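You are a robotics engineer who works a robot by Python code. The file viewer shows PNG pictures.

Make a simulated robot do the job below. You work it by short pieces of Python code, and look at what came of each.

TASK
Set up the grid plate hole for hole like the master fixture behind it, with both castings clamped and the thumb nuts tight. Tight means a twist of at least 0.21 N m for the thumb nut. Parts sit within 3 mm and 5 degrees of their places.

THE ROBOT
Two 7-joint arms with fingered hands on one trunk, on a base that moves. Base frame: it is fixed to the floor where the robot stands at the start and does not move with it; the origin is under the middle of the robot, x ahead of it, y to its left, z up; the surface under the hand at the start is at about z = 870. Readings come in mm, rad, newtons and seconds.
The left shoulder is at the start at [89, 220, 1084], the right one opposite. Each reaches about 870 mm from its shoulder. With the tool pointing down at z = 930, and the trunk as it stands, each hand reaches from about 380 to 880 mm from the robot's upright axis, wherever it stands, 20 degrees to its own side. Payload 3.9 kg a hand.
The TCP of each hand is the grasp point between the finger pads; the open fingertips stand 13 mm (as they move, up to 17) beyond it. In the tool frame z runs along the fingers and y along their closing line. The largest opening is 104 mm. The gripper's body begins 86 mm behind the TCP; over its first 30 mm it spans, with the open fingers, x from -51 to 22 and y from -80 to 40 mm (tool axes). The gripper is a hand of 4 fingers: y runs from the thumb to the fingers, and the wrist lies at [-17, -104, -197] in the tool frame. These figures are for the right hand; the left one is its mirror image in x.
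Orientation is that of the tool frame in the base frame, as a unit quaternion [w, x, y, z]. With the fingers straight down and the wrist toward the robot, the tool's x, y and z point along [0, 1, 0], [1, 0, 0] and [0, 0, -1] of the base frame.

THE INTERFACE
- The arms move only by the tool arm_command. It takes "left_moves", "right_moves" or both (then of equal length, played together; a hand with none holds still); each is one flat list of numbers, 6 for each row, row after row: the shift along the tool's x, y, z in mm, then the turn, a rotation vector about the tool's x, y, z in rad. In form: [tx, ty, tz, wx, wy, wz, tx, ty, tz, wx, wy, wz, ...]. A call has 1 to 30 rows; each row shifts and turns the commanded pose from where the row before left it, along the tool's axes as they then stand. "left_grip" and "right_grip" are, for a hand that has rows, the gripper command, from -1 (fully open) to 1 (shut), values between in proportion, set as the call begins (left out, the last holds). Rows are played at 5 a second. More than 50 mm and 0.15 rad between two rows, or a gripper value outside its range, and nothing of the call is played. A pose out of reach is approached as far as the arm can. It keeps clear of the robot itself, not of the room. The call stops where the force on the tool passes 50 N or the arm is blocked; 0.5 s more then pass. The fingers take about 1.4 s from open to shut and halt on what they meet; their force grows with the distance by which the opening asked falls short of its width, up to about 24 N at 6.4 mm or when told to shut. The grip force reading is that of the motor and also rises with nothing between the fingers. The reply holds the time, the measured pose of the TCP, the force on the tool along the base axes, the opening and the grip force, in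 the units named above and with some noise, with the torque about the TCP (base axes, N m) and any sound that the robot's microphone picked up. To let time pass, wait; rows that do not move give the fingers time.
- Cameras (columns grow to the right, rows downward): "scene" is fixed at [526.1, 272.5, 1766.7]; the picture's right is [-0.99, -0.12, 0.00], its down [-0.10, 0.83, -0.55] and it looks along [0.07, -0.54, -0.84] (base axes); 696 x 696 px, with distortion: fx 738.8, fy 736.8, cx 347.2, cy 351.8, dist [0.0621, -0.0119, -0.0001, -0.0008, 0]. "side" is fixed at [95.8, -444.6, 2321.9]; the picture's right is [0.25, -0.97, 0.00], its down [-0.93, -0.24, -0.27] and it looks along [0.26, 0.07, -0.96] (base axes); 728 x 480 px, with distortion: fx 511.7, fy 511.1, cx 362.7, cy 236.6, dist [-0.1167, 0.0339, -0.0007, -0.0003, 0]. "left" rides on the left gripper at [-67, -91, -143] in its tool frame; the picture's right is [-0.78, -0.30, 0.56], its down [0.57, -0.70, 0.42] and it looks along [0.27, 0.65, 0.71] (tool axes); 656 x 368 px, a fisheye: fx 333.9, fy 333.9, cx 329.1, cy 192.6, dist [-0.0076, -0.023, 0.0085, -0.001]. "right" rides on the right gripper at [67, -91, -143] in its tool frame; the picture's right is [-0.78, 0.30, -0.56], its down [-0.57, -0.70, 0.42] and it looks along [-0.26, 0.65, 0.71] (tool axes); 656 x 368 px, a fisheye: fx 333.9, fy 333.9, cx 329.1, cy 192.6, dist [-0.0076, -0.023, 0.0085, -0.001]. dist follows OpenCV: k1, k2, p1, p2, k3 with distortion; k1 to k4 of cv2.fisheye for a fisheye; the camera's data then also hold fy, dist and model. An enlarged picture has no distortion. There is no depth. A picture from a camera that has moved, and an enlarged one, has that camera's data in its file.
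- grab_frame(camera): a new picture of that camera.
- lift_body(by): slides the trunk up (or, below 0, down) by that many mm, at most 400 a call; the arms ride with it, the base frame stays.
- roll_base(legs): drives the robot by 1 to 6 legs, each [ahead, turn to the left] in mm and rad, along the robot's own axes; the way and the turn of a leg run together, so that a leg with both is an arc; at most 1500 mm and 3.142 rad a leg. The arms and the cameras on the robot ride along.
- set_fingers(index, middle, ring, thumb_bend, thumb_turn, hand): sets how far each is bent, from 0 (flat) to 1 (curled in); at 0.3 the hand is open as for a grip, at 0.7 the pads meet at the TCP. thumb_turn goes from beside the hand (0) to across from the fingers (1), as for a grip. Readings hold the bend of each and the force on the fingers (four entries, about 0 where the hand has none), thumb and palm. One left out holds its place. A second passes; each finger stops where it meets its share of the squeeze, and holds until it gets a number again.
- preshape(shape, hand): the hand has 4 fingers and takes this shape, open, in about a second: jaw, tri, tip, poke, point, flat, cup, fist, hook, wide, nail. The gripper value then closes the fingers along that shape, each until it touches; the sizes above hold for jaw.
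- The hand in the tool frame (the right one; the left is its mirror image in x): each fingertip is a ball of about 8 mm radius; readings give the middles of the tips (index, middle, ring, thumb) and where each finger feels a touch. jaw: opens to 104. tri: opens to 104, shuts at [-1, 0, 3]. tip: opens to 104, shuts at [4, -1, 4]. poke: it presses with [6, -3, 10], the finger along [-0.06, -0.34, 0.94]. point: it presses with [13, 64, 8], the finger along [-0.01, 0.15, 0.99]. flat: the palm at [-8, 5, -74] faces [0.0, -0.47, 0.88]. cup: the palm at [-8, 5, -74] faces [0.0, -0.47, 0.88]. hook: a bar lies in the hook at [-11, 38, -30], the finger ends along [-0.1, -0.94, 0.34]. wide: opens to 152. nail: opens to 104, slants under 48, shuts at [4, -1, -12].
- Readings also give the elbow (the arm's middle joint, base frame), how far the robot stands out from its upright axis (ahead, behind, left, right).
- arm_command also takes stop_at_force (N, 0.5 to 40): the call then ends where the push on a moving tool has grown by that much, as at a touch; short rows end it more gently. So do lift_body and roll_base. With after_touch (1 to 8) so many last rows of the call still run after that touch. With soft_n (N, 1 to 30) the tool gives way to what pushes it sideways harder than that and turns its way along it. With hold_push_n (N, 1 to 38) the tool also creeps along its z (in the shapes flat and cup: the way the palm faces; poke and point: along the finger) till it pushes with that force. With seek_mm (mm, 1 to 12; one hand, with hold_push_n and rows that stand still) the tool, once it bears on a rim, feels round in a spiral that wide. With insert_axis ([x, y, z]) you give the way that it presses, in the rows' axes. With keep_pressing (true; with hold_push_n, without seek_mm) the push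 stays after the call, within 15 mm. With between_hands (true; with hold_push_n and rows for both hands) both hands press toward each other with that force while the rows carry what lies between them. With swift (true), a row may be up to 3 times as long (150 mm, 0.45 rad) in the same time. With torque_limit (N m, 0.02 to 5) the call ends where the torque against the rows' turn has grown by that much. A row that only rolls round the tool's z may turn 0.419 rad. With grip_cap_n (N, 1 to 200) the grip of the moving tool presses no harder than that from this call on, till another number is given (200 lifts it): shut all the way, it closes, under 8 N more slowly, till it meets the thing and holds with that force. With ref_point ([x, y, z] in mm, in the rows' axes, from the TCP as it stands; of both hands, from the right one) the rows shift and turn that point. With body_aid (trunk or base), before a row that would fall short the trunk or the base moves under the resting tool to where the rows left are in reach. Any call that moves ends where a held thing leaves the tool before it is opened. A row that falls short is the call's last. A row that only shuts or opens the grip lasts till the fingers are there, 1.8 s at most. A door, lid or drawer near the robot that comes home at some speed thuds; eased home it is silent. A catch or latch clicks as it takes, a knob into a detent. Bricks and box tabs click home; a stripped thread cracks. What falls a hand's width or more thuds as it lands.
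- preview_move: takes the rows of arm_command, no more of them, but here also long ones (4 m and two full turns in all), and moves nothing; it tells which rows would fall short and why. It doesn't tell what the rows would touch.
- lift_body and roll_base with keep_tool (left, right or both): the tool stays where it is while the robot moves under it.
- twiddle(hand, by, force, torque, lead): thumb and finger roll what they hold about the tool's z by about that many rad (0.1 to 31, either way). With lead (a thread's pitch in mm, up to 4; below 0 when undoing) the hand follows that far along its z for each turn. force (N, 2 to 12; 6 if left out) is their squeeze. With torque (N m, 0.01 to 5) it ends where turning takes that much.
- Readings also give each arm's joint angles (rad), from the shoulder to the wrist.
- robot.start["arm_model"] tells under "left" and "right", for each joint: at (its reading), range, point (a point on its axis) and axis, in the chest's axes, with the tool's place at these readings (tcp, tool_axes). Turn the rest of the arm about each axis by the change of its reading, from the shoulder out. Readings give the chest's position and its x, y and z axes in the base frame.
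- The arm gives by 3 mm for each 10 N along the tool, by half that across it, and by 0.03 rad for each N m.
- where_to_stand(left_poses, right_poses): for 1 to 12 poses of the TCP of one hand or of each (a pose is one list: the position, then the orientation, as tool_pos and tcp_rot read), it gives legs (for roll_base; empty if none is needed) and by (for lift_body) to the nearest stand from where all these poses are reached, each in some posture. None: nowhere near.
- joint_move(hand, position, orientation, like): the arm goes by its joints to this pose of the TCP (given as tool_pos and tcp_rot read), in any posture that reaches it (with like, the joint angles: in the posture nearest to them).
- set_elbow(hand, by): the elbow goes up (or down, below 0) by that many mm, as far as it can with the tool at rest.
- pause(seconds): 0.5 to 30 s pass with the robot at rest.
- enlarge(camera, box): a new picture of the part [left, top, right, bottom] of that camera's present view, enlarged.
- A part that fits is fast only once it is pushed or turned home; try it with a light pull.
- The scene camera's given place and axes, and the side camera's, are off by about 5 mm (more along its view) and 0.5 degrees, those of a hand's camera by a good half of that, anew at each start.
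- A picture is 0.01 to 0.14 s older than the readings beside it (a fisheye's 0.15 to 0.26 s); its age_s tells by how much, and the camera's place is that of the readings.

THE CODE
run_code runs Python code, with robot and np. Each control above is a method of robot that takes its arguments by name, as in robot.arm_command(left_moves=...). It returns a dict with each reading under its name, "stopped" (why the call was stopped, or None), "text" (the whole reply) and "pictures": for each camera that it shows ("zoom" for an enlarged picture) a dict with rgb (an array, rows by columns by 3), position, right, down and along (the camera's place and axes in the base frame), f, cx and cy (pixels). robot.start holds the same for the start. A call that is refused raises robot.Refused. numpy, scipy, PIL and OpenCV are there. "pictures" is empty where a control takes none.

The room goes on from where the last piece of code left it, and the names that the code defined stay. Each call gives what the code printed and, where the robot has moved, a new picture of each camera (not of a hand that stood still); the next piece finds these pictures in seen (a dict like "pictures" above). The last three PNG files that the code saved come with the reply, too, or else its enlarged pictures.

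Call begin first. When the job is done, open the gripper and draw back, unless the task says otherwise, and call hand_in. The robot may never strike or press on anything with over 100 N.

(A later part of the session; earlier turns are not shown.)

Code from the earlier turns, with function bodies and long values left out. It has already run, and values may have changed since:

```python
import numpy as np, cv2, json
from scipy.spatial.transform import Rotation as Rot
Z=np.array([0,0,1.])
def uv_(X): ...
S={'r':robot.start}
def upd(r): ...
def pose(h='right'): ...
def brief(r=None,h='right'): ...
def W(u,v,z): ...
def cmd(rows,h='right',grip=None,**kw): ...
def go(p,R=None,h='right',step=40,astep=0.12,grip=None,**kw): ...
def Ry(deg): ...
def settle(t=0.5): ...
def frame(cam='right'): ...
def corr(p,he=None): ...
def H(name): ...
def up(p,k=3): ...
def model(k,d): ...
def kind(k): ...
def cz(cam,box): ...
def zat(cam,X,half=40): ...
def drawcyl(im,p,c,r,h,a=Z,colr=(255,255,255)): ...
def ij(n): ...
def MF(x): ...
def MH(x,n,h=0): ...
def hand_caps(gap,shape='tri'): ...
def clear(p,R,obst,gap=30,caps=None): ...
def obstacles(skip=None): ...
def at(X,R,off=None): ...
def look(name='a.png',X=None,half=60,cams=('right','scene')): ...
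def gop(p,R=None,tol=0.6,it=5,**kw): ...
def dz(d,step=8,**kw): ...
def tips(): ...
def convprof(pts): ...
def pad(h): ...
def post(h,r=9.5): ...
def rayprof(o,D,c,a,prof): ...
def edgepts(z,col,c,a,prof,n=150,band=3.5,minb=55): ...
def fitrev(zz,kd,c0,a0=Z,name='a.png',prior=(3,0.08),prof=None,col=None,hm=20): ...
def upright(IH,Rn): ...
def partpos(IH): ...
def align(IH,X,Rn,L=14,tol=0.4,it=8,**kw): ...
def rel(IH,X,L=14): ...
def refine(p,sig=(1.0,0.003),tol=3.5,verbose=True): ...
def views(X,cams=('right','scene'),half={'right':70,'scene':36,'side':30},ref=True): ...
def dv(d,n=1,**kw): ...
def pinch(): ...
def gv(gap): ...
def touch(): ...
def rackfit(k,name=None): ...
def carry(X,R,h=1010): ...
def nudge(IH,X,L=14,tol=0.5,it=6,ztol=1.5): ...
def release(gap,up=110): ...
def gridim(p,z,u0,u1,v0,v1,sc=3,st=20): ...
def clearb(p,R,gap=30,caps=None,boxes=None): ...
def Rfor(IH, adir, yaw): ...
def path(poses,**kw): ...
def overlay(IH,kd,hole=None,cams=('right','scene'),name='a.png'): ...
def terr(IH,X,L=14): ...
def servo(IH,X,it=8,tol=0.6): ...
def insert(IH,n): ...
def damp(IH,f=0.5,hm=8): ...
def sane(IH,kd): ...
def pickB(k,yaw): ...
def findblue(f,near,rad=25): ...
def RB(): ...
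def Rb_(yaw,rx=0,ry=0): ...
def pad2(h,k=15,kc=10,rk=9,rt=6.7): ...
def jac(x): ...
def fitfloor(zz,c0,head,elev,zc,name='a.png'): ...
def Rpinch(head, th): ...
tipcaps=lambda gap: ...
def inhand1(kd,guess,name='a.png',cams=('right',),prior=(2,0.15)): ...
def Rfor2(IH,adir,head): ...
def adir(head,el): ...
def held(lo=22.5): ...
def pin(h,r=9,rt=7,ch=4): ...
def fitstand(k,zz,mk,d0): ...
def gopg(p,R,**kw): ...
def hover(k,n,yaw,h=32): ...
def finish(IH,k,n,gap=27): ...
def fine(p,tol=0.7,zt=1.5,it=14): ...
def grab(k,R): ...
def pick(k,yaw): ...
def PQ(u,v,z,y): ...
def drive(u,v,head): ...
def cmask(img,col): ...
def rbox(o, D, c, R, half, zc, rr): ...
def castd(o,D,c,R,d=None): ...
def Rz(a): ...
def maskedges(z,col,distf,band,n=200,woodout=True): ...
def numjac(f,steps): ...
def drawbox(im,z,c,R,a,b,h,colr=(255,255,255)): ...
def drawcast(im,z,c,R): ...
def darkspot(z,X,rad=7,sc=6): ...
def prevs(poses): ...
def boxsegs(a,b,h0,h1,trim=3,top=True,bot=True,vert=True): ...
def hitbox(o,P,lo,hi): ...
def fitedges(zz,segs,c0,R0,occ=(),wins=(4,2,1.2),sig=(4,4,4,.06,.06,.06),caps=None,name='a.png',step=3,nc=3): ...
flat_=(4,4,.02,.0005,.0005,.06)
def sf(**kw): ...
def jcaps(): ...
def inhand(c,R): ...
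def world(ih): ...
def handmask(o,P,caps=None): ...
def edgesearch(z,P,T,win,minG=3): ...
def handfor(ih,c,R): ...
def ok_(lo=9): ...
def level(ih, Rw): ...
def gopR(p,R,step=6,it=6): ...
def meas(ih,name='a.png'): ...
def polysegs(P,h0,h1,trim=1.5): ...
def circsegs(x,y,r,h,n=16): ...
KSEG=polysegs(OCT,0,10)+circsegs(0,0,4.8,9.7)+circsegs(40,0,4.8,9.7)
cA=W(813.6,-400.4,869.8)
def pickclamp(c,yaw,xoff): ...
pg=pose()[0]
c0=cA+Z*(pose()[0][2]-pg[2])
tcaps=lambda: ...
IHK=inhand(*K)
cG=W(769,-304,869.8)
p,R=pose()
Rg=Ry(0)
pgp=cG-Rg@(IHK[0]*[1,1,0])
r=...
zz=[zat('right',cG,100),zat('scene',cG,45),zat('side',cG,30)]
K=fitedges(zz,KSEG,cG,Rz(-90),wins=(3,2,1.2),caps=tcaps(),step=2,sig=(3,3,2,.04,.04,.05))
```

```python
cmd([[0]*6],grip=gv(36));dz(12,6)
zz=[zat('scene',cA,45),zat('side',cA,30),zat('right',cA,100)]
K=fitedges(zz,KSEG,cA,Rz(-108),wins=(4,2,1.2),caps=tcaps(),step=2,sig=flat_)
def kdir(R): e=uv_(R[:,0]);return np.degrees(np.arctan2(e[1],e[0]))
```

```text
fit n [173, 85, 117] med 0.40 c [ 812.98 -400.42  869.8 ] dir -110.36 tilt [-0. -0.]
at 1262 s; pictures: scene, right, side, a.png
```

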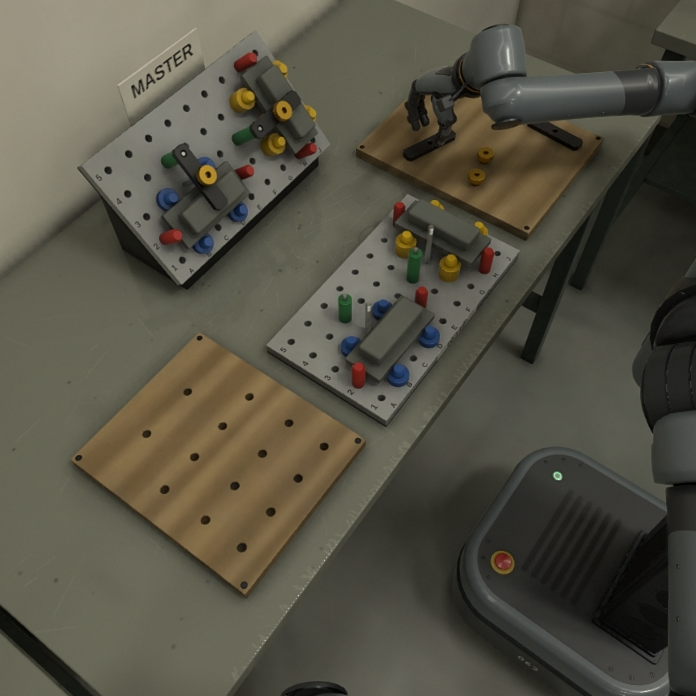

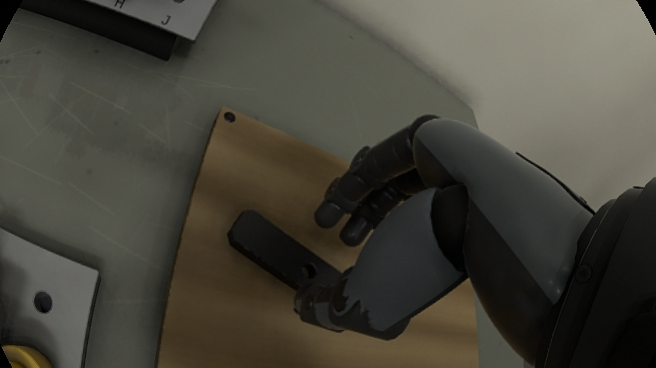

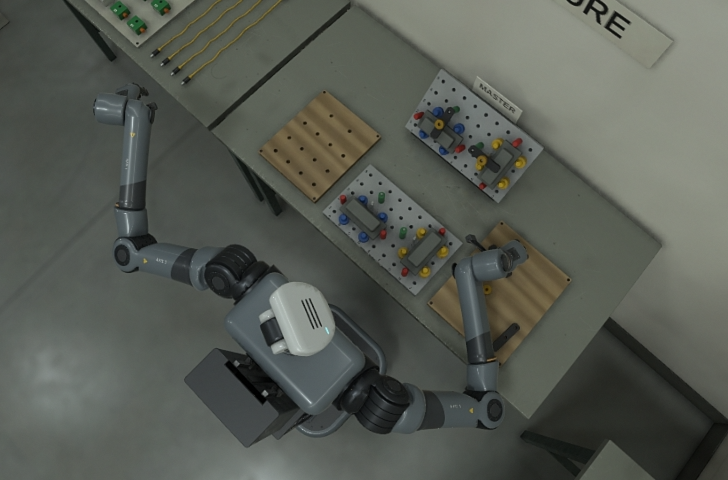

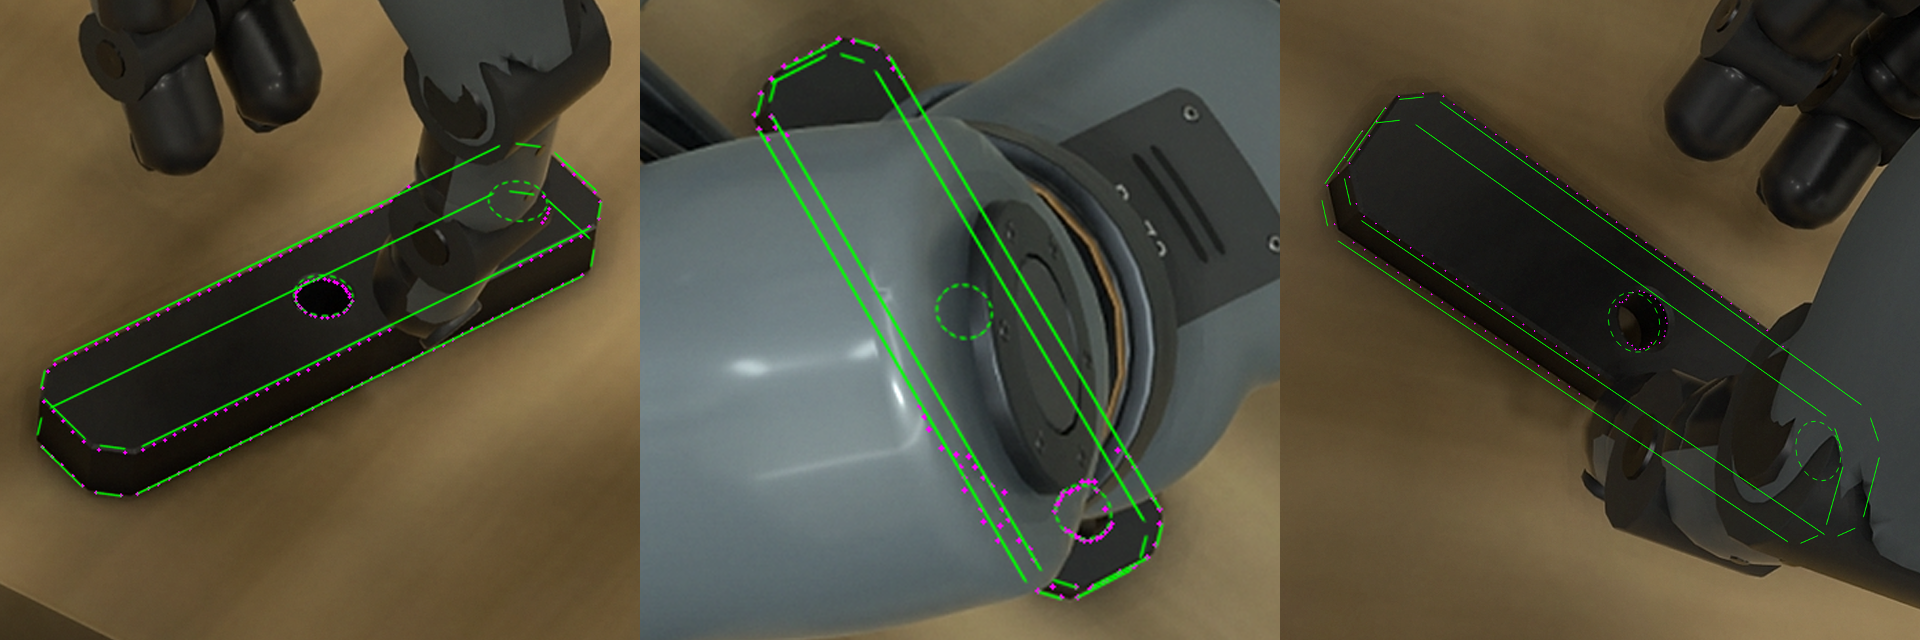

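```python
cA=K[0].copy();cA[2]=869.8
def pickclamp(c,yaw,xoff):
    R=Ry(yaw);T=c-R@np.array([xoff,0,0]);T[2]=897
    if np.linalg.norm(pose()[0]-T)>20:gop(T+Z*15,R,step=15)
    gopR(T,R,step=5);fine(T-Z*10,zt=1.5,it=6);brief()
    r=dz(-10,1,stop_at_force=2.5);r2=upd(robot.pause(seconds=0.6));print(r['stopped'],r2['right_mean force']);brief();tips();touch()
    print('lateral',(R.T@(pose()[0]-T))[:2])
pickclamp(cA,-20.3,-1.5)
r=cmd([[0]*6],grip=gv(17),grip_cap_n=8);settle(0.8);brief();tips();touch()
zg=pose()[0][2]
def slide(u,v,yaw,xoff=-1.5,**kw):
    R=Ry(yaw);T=W(u,v,0)-R@np.array([xoff,0,0]);T[2]=pose()[0][2]
    r=go(T,R,step=4,astep=0.03,stop_at_force=6);settle();brief();touch();return r
if S['r']['right_grip_force']>5: slide(769,-383,0)
c0=W(769,-383,869.8)
zz=[zat('scene',c0,45),zat('side',c0,30),zat('right',c0,100)]
K=fitedges(zz,KSEG,c0,Rz(-90),wins=(4,2,1.2),caps=tcaps(),step=2,sig=flat_)
```

```text
t 1274.8 uvz [ 813.12 -398.94  887.6 ] yaw -20.4 F [ 0.19 -0.35 -0.2 ] gap 34.9 gf 0.1 ff [0.0, 0.0, 0.0, 0.1, 0.0, 0.1] stop None
stopped in row 8 (right hand): the force on the tool changed by as much as was asked; the commanded pose now lies on the row's line, as far along as the tool got [-0.49, -0.07, 0.85]
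t 1277.5 uvz [ 813.56 -398.71  883.5 ] yaw -20.4 F [-0.44 -0.24 -0.6 ] gap 35.9 gf 0.1 ff [0.6, 0.1, 0.0, 0.1, 0.0, 0.0] stop None
[[9.9, 26.1, 3.4], [-11.3, 26.8, 4.5], [-30.0, -6.8, -54.2], [0.1, -27.7, 2.8]]
['right_touch: [[14.5, 27.3, 12.7], -, -, -]']
lateral [ 0.31 -0.05]
t 1279.8 uvz [ 813.92 -398.74  883.5 ] yaw -20.4 F [ 1.09 -0.54  1.1 ] gap 19.6 gf 8.4 ff [3.5, 3.4, 0.0, 0.0, 5.5, 0.0] stop None
[[7.5, 17.2, 4.1], [-10.9, 17.4, 3.6], [-30.0, -5.1, -64.6], [-0.5, -19.8, 2.8]]
['right_touch: [[10.0, 13.1, 6.8], [-11.6, 11.6, 4.2], -, [-0.4, -12.8, 3.1]]']
t 1283.3 uvz [ 769.09 -381.27  883.4 ] yaw 0.2 F [0.43 0.46 0.4 ] gap 19.3 gf 7.6 ff [3.5, 3.9, 0.0, 0.1, 7.3, 0.0] stop None
['right_touch: [[8.4, 11.6, 4.6], [-11.0, 11.4, 3.5], -, [0.2, -13.1, 2.5]]']
fit n [152, 56, 117] med 0.20 c [ 767.96 -383.45  869.8 ] dir -91.86 tilt [-0. -0.]
at 1283 s; pictures: scene, right, side, a.png
```

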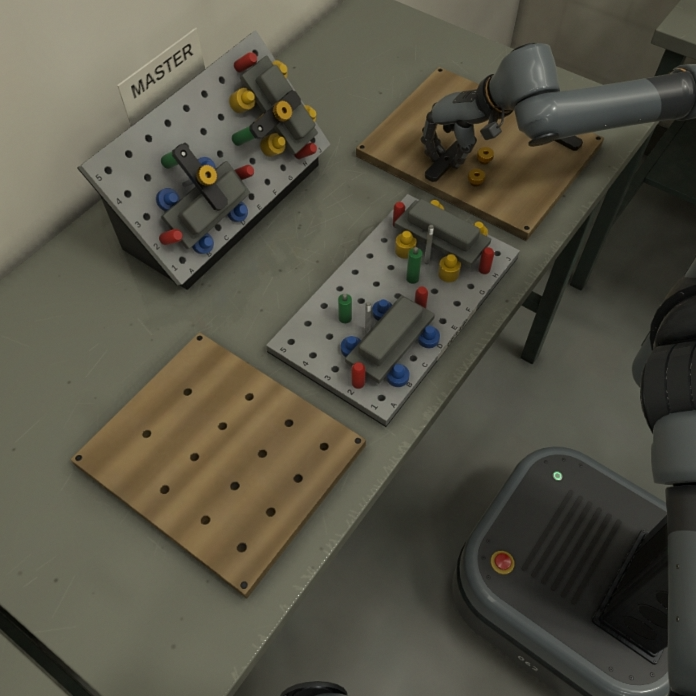

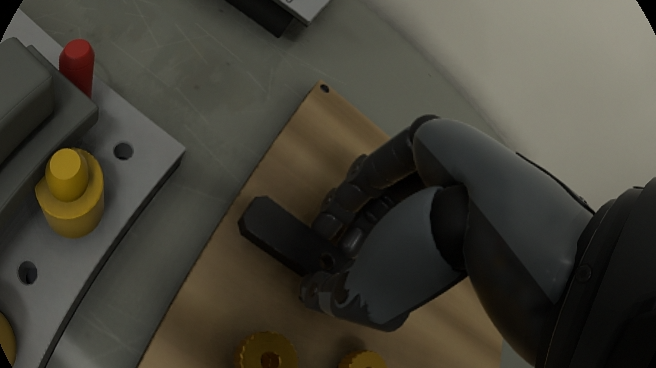

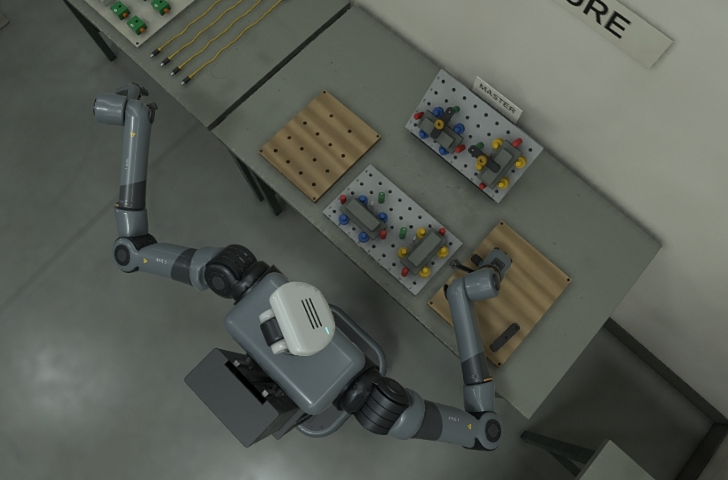

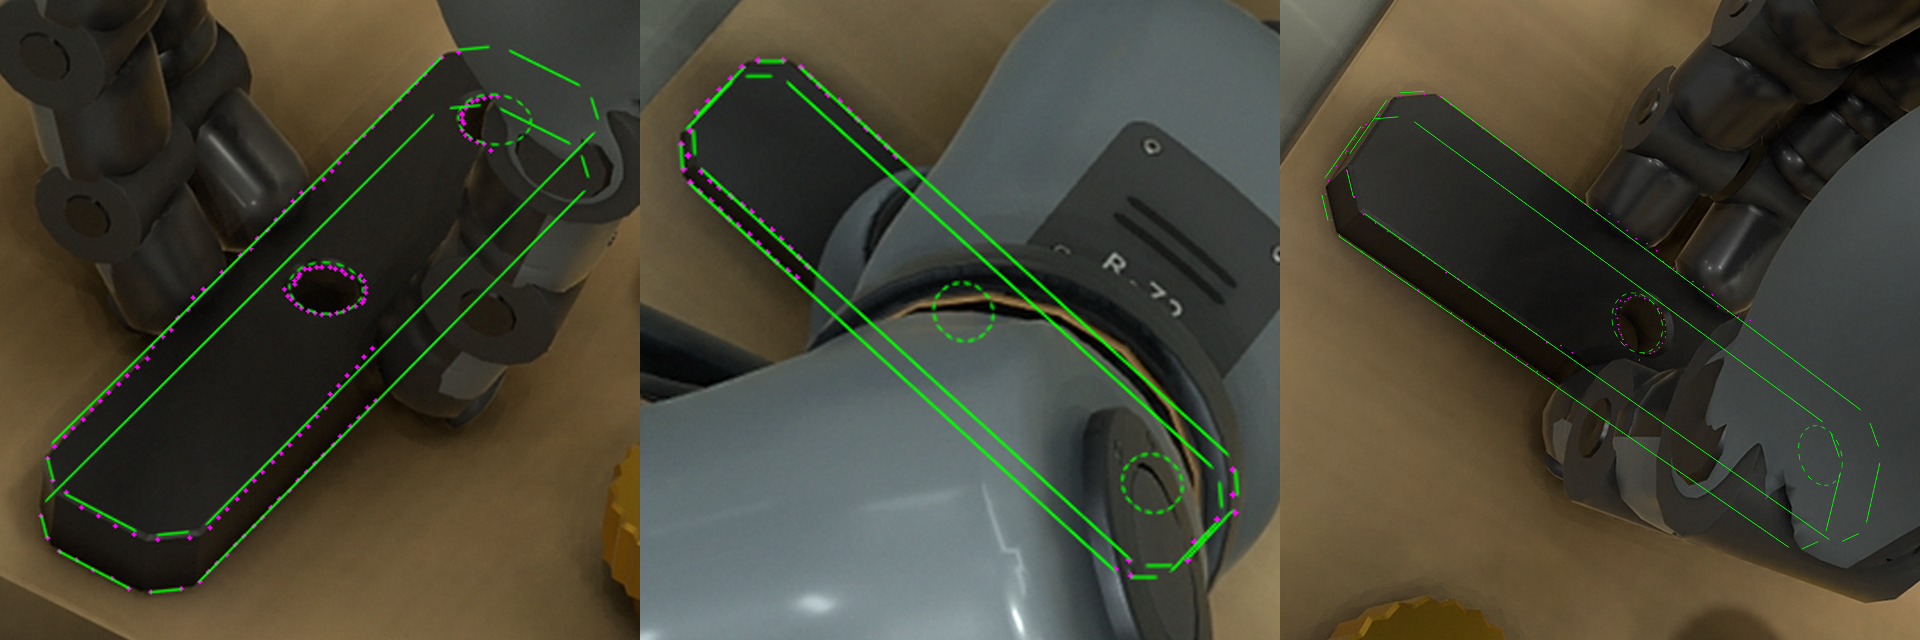

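```python
def bridge(yaw,xoff):
    r=slide(769,-343,yaw,xoff)
    if r['stopped']:return r
    r=cmd([[0,0,-1.2,0,0.022,0]]);settle();brief()
    r=dv((0,38.5,0),14,stop_at_force=4);print(r['stopped']);settle();brief();touch()
    if r['stopped']:return r
    r=cmd([[0,0,1.2,0,-0.022,0]]);settle();brief();return r
r=bridge(1.5,-2.2)
c0=W(769,-304,869.8)
zz=[zat('scene',c0,45),zat('side',c0,30),zat('right',c0,100)]
K=fitedges(zz,KSEG,c0,Rz(-90),wins=(3,2,1.2),caps=tcaps(),step=2,sig=(4,4,.5,.005,.005,.05))
```

```text
t 1286.5 uvz [ 768.63 -342.22  883.2 ] yaw 1.1 F [-0.3  -1.76  2.5 ] gap 19.2 gf 8.0 ff [3.4, 3.9, 0.1, 0.0, 9.1, 0.0] stop None
['right_touch: [[8.3, 11.6, 3.6], [-10.4, 10.6, 4.0], -, [-0.2, -14.7, 3.9]]']
t 1287.7 uvz [ 768.72 -340.92  883.1 ] yaw 1.4 F [-0.26 -0.37  0.1 ] gap 19.2 gf 7.4 ff [3.5, 3.3, 0.0, 0.0, 7.0, 0.0] stop None
None
t 1291.5 uvz [ 769.12 -303.23  883.9 ] yaw 1.5 F [ 0.27 -0.08  0.2 ] gap 18.7 gf 6.3 ff [3.1, 3.1, 0.0, 0.0, 6.2, 0.1] stop None
['right_touch: [[7.8, 11.2, 4.2], [-11.1, 10.6, 3.3], -, [0.0, -12.8, 3.1]]']
t 1292.4 uvz [ 769.17 -303.32  883.6 ] yaw 1.5 F [-0.31 -0.06  2.7 ] gap 18.8 gf 6.2 ff [3.2, 2.9, 0.0, 0.1, 6.4, 0.1] stop None
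fit n [131, 64, 117] med 0.30 c [ 768.1  -304.71  869.71] dir -90.57 tilt [-0.01  0.05]
at 1292 s; pictures: scene, right, side, a.png
```

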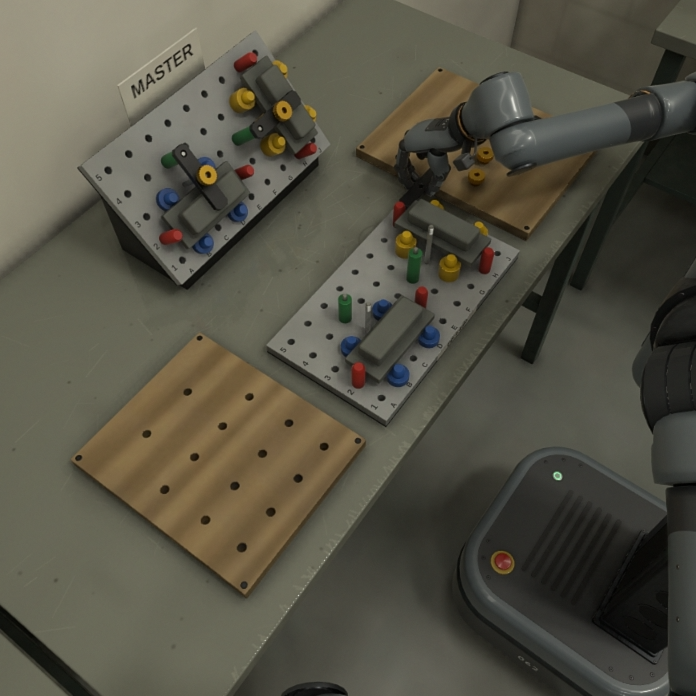

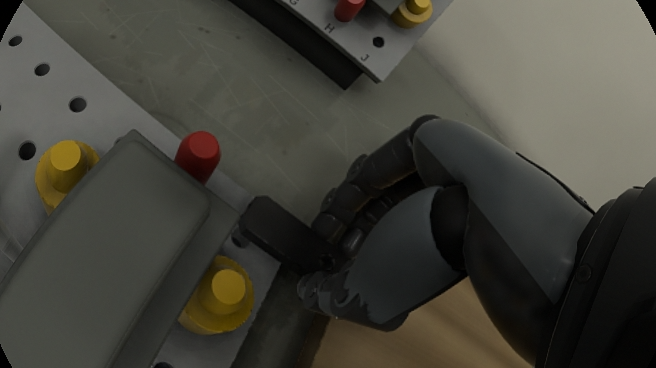

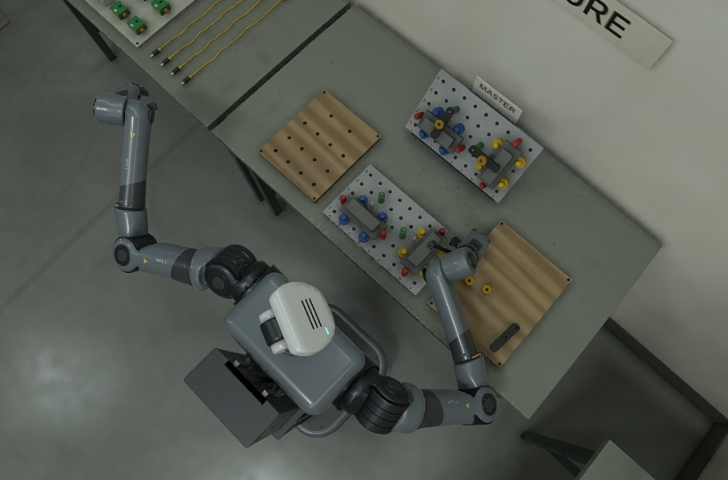

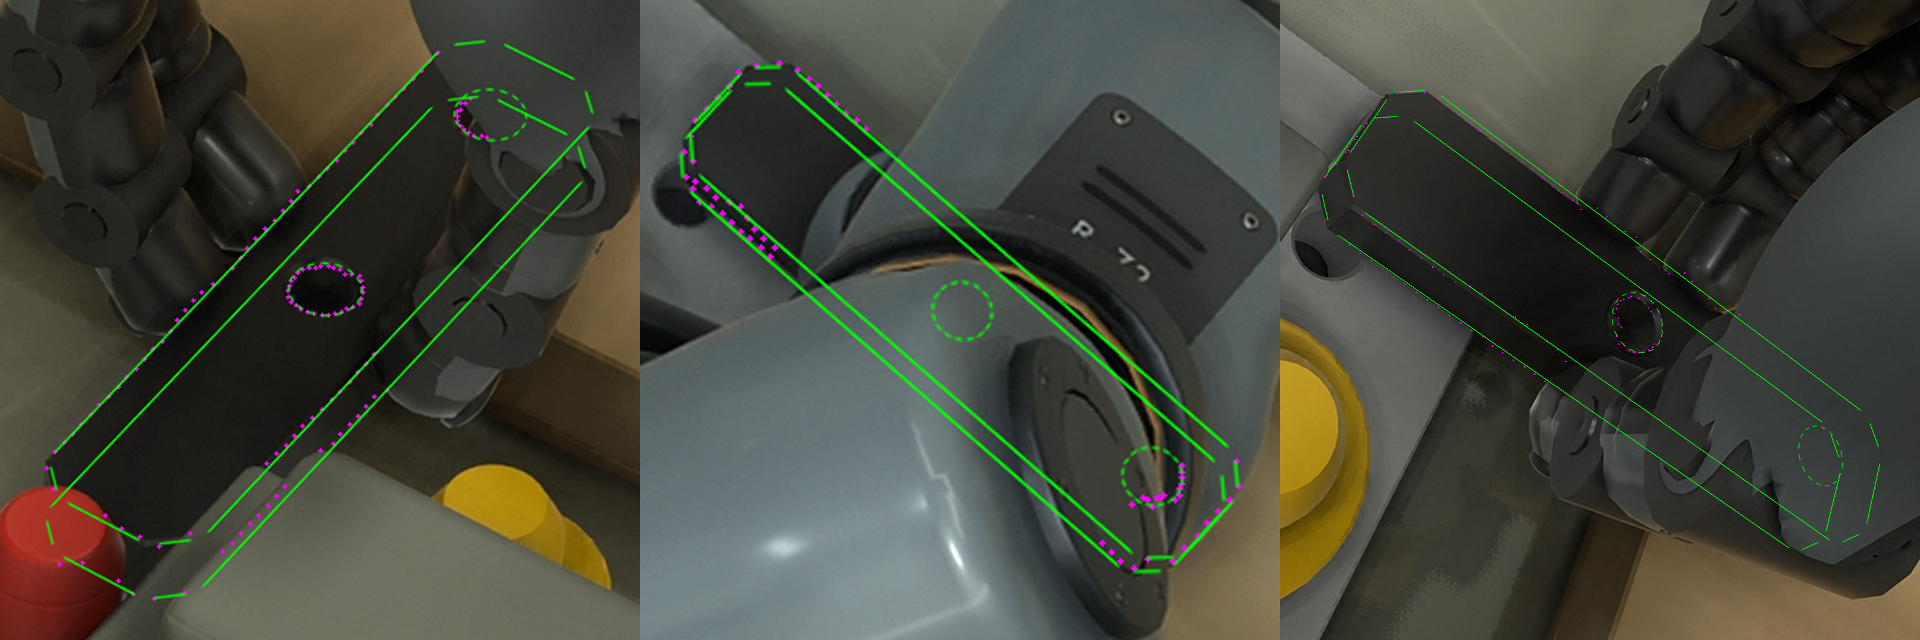

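```python
def deepgrip(K,yaw,xoff):
    cmd([[0]*6],grip=gv(33));settle()
    R=Ry(yaw);T=K[0]-R@np.array([xoff,-0.6,0]);T[2]=878.0
    r=go(T,R,step=1.5,stop_at_force=3);print(r['stopped']);fine(T,tol=0.8,zt=0.8,it=5);brief();touch()
    if r['stopped']:return
    r=cmd([[0]*6],grip=gv(16),grip_cap_n=16);settle(0.8);brief();tips();touch()
    if S['r']['right_grip_force']>10:
        r=dz(10,2);r=upd(robot.pause(seconds=3));brief();tips();touch();print(r['right_mean force'],r['right_moment'])
deepgrip(K,-0.5,-1.2)
c0=K[0]+Z*10
zz=[zat('scene',c0,45),zat('side',c0,30),zat('right',c0,100)]
K2=fitedges(zz,KSEG,c0,K[1],wins=(3,2,1.2),caps=tcaps(),step=2,sig=(3,3,1.5,.02,.02,.05))
IHK=inhand(*K2);print(IHK[0])
```

```text
None
t 1298.3 uvz [ 769.44 -303.4   878.  ] yaw -0.5 F [-0.11 -0.63  0.  ] gap 31.6 gf 0.0 ff [0.0, 0.0, 0.1, 0.0, 0.0, 0.1] stop None
[]
t 1300.4 uvz [ 769.88 -303.38  878.4 ] yaw -0.5 F [ 0.27 -0.08  0.1 ] gap 19.1 gf 9.5 ff [3.0, 3.5, 0.0, 0.0, 6.5, 0.1] stop None
[[7.4, 16.1, 3.3], [-11.1, 15.8, 3.6], [-30.5, -5.3, -65.0], [0.6, -20.3, 3.0]]
['right_touch: [[7.8, 10.4, 4.1], [-10.7, 10.4, 3.6], -, [-0.6, -13.2, 2.9]]']
fit n [87, 66, 93] med 0.33 c [ 765.95 -305.04  878.54] dir -89.47 tilt [-0.79  0.4 ]
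[-1.69 -3.92 -0.14]
at 1300 s; pictures: scene, right, side, a.png
```

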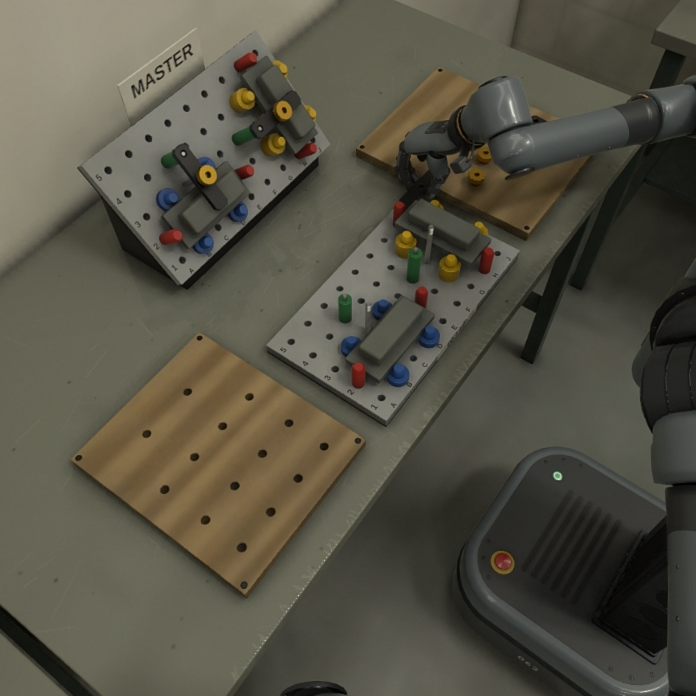

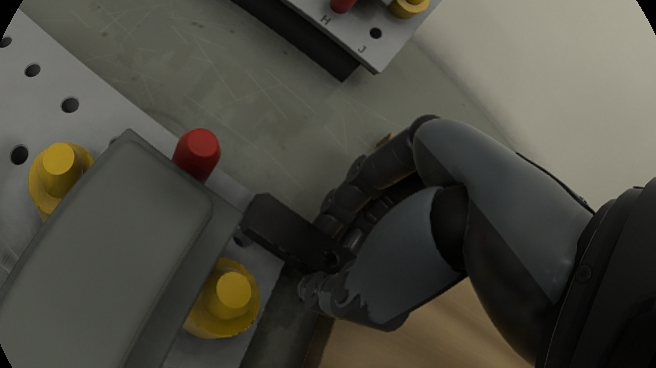

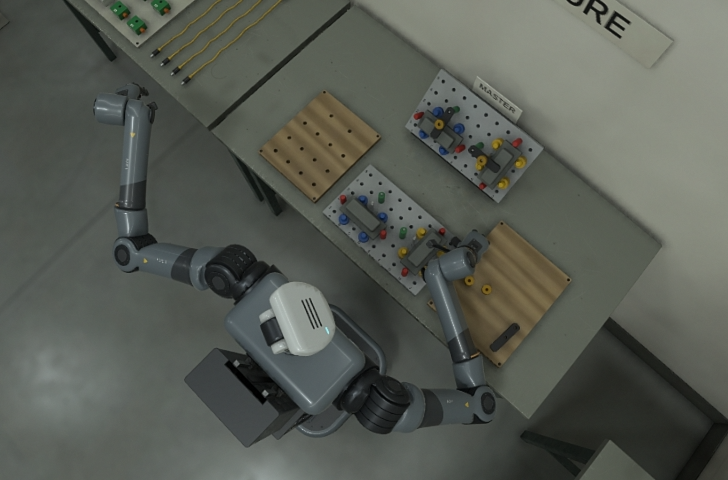

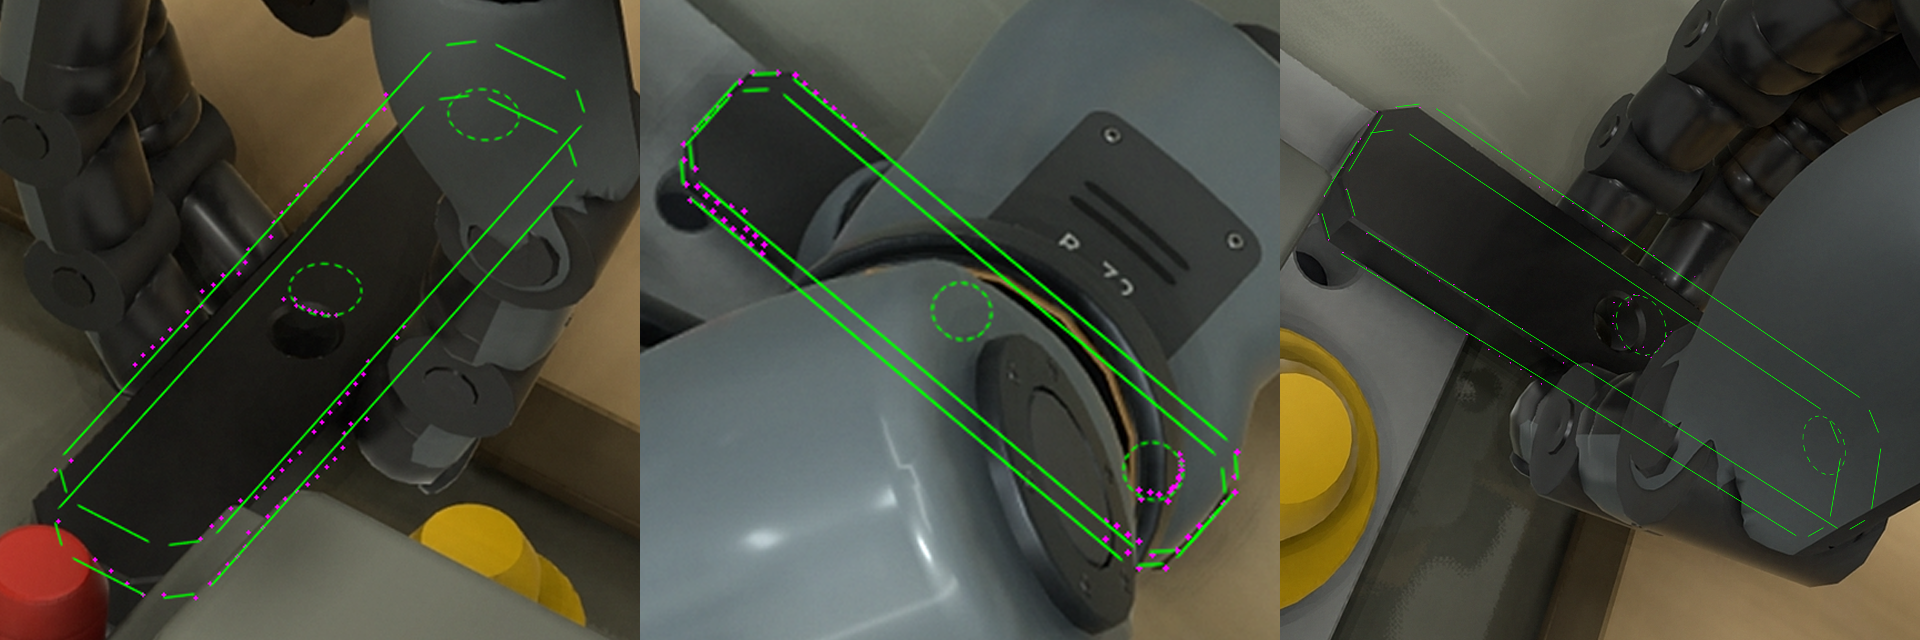

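```python
r=cmd([[0]*6],grip=gv(11.5),grip_cap_n=16);settle(0.8);brief();tips();touch()
pg=pose()[0]
if S['r']['right_grip_force']>10:
    r=dz(10,2);r=upd(robot.pause(seconds=4));brief();tips();touch();print(r['right_mean force'],r['right_moment'])
c0=K[0]+Z*(pose()[0][2]-pg[2])
zz=[zat('scene',c0,45),zat('side',c0,30),zat('right',c0,100)]
K2=fitedges(zz,KSEG,c0,K[1],wins=(3,2,1.2),caps=tcaps(),step=2,sig=(3,3,1.5,.02,.02,.05))
IHK=inhand(*K2);print(IHK[0])
```

```text
t 1301.6 uvz [ 769.84 -303.29  878.4 ] yaw -0.5 F [0.48 0.38 0.  ] gap 17.4 gf 16.1 ff [7.5, 7.0, 0.0, 0.0, 14.9, 0.0] stop None
[[7.4, 16.1, 3.3], [-11.1, 15.8, 3.6], [-30.5, -5.3, -65.0], [0.1, -19.1, 2.7]]
['right_touch: [[7.9, 10.8, 3.3], [-11.2, 10.9, 4.0], -, [0.0, -12.9, 2.8]]']
t 1307.0 uvz [ 770.1  -303.15  888.3 ] yaw -0.5 F [-0.66 -0.25 -1.6 ] gap 17.4 gf 16.1 ff [8.2, 7.6, 0.0, 0.0, 15.8, 0.0] stop None
[[7.4, 16.1, 3.3], [-11.1, 15.8, 3.6], [-30.5, -5.3, -65.0], [0.1, -19.1, 2.7]]
['right_touch: [[7.5, 11.1, 4.4], [-11.6, 11.0, 4.5], -, [0.0, -12.9, 2.3]]']
[-0.19, 0.02, -1.74] [0.01, -0.02, 0.02]
fit n [140, 69, 108] med 0.31 c [ 769.27 -304.36  879.99] dir -91.47 tilt [ 0.63 -0.87]
[-1.22 -0.82  8.31]
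at 1307 s; pictures: scene, right, side, a.png
```

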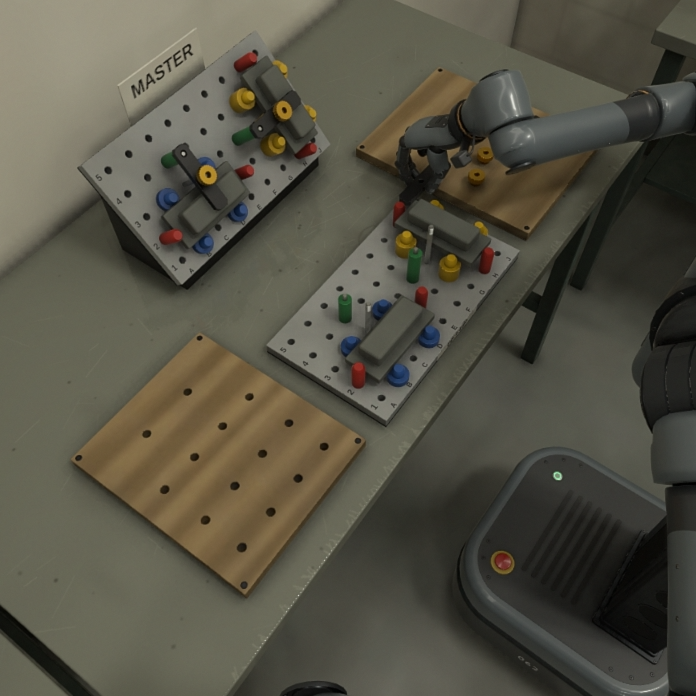

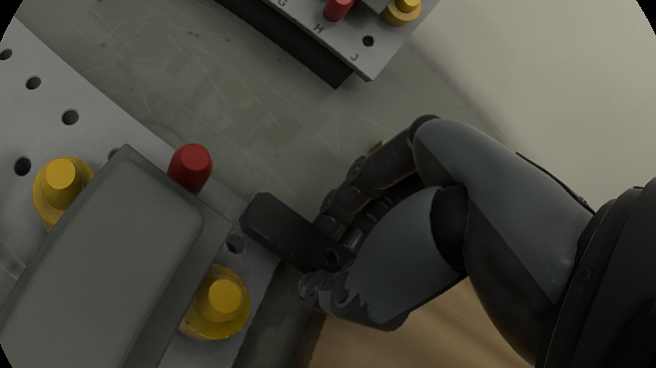

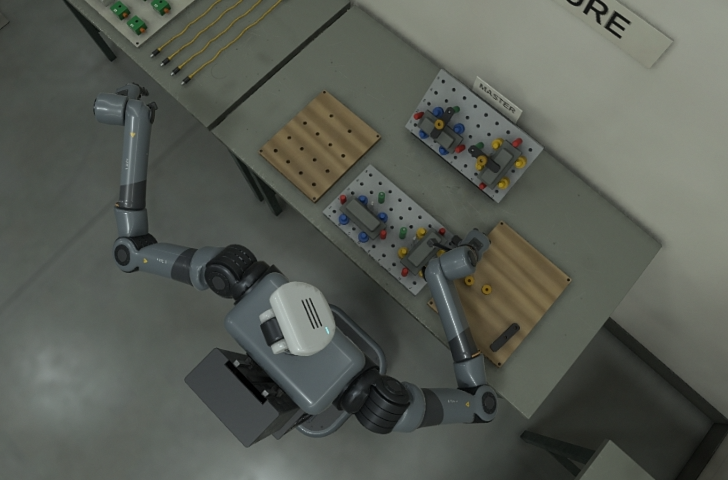

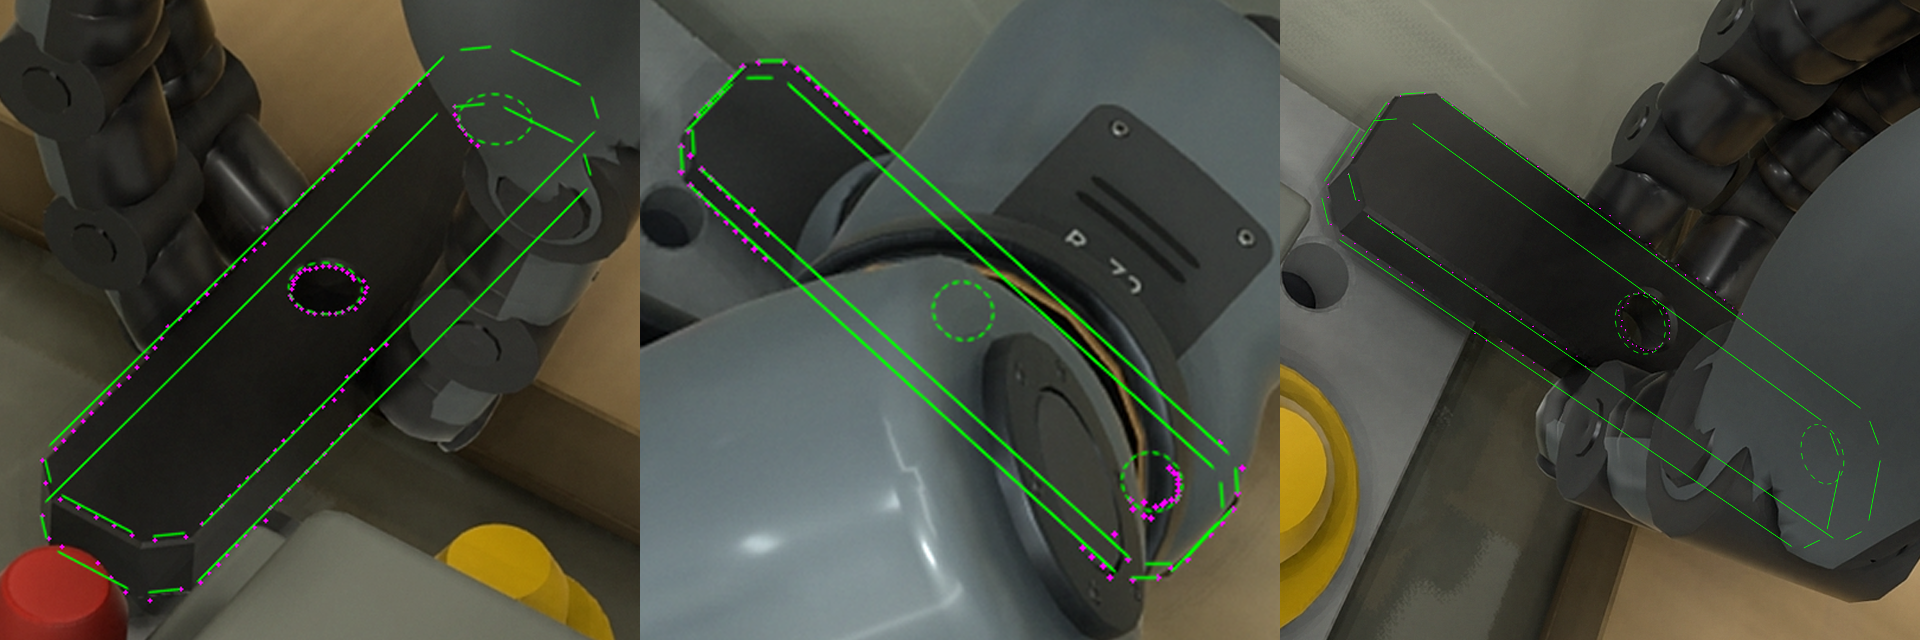

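```python
kT=H('C3')+49*Z
def lev(ih,R):
    # in-hand pose with the clamp taken as level in the tool frame
    a=np.arctan2(ih[1][1,0],ih[1][0,0]);return ih[0],Rot.from_euler('z',a).as_matrix()@np.diag([1,-1,-1])
IHK=lev(IHK,None)
pT,RT=handfor(IHK,kT,Rz(0));print(uv_(pT))
p,R=pose()
if prevs([(p+Z*100,R),(W(720,-160,990),Ry(45)),(pT+Z*60,RT),(pT,RT)]):
    go(p+Z*100,step=10)
    if ok_(): go(W(720,-160,990),Ry(45),step=18,astep=0.08)
    if ok_(): go(pT+Z*60,RT,step=18,astep=0.08)
    if ok_(): gopR(pT+Z*26,RT,step=6)
brief();touch()
def measK(ih,name='a.png',ref=True,sig=(3,3,1,.01,.01,.04)):
    c0,R0=world(ih);zr=zat('right',c0,100)
    if ref:
        f=corr(frame());f=corr(f,refine(f))
        for k in('position','right','down','along'):zr[k]=f[k]
    zz=[zat('scene',c0,48),zat('side',c0,30),zr];S['zz']=zz
    N=fitedges(zz,KSEG,c0,R0,wins=(2.5,1.5,1.0),caps=tcaps(),step=2,sig=sig,name=name);print('pred',uv_(c0));return N
K3=measK(IHK);print('target',uv_(kT))
```

```text
[674.52 -17.89 927.11]
12 every row is in reach
t 1319.2 uvz [674.39 -17.84 953.  ] yaw 91.0 F [ 0.18 -0.13 -1.8 ] gap 16.6 gf 16.1 ff [8.6, 6.6, 0.0, 0.1, 15.2, 0.1] stop None
['right_touch: [[7.7, 11.4, 4.6], [-11.3, 11.6, 3.6], -, [-0.1, -13.4, 2.4]]']
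refine 5 mean err [0.71 0.91] dx [-0.52 -0.08 -0.96] [ 1.13  0.56 -1.2 ] res 0.60
fit n [79, 98, 114] med 0.26 c [676.87 -18.68 944.5 ] dir 0.56 tilt [ 0.3  -0.05]
pred [675.62 -18.61 944.69]
target [675.76 -18.69 918.81]
at 1319 s; pictures: scene, right, side, a.png
```

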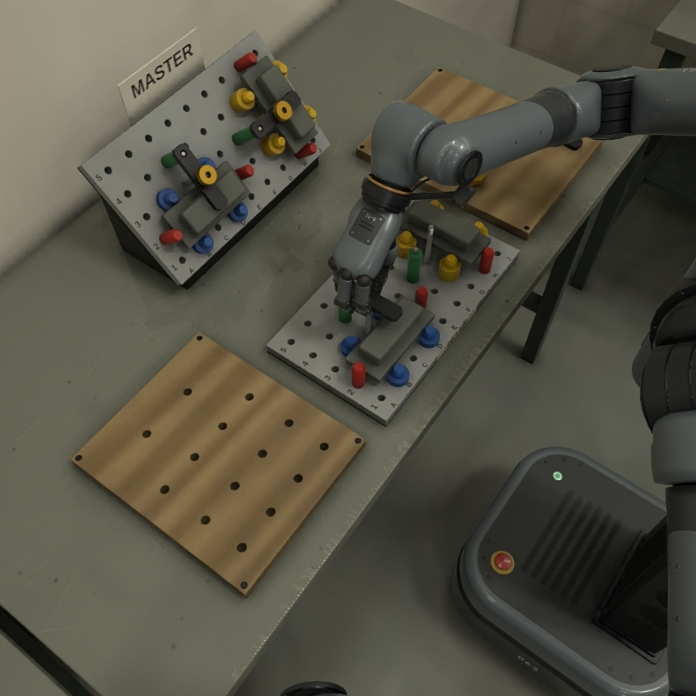

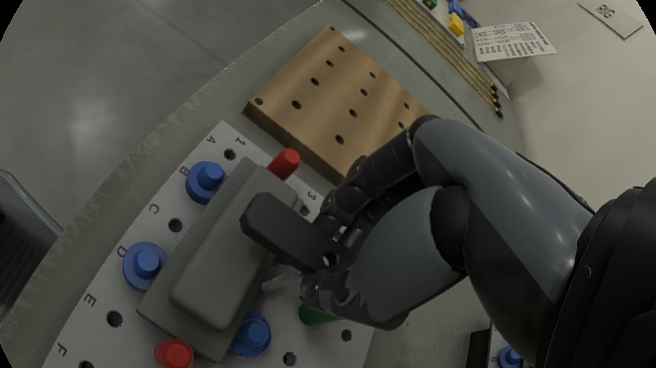

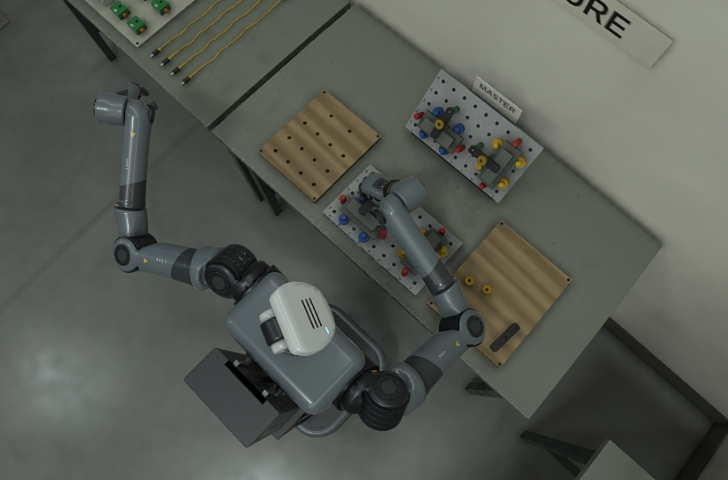

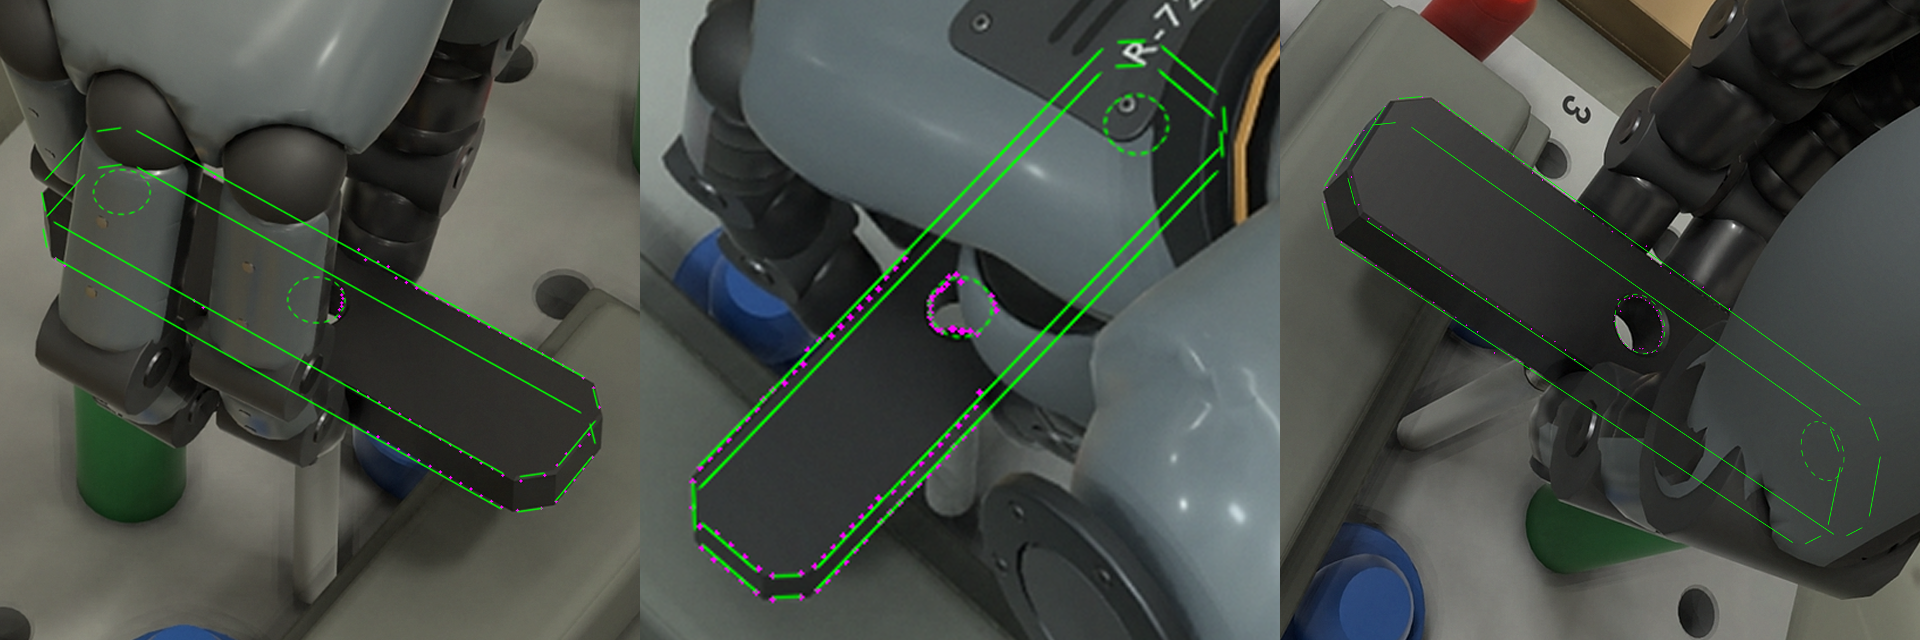

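```python
def nudge(K,kT,Rk,dzz,g=0.6):
    p,R=pose();e=kT-K[0];e[2]=0;da=np.radians(((kdir(Rk)-kdir(K[1]))+180)%360-180)
    return cmd([list(R.T@(e*g+Z*dzz)/2)+[0,0,-da*g/2]]*2,stop_at_force=3)
for k in range(4):
    e=uv_(kT-K3[0]);top=kT[2]+20
    if np.linalg.norm(e[:2])<0.5 and K3[0][2]<top+4:break
    r=nudge(K3,kT,Rz(0),min(0,top+2.5-K3[0][2]));settle()
    if r['stopped']:print(r['stopped']);break
    K3=measK(IHK)
brief()
r=dz(-11,1,stop_at_force=3);print(r['stopped']);r2=upd(robot.pause(seconds=0.6));brief();print(r2['right_mean force'],r2['right_moment'])
K3=measK(IHK)
```

```text
refine 6 mean err [-0.94  0.37] dx [ 0.37  0.11 -0.36] [ 2.68 -1.6  -1.7 ] res 0.79
fit n [86, 104, 118] med 0.26 c [675.81 -19.06 941.7 ] dir 0.44 tilt [0.11 0.06]
pred [675.78 -18.89 941.99]
t 1320.6 uvz [674.54 -18.11 950.3 ] yaw 90.8 F [-0.69  0.42 -1.8 ] gap 16.6 gf 15.6 ff [8.6, 6.6, 0.0, 0.0, 15.1, 0.1] stop None
None
t 1323.8 uvz [673.99 -19.2  938.3 ] yaw 91.1 F [-0.8  -0.21 -1.6 ] gap 16.9 gf 16.2 ff [7.5, 8.0, 0.0, 0.1, 15.4, 0.0] stop None
[0.13, 0.07, -1.64] [0.01, -0.02, -0.02]
refine 5 mean err [-0.35  0.92] dx [-0.12  0.47  0.08] [ 2.7  -0.45 -2.1 ] res 0.51
fit n [80, 99, 109] med 0.26 c [675.69 -18.97 930.42] dir 0.62 tilt [-0.   -0.01]
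pred [675.2  -19.97 929.99]
at 1324 s; pictures: scene, right, side, a.png
```

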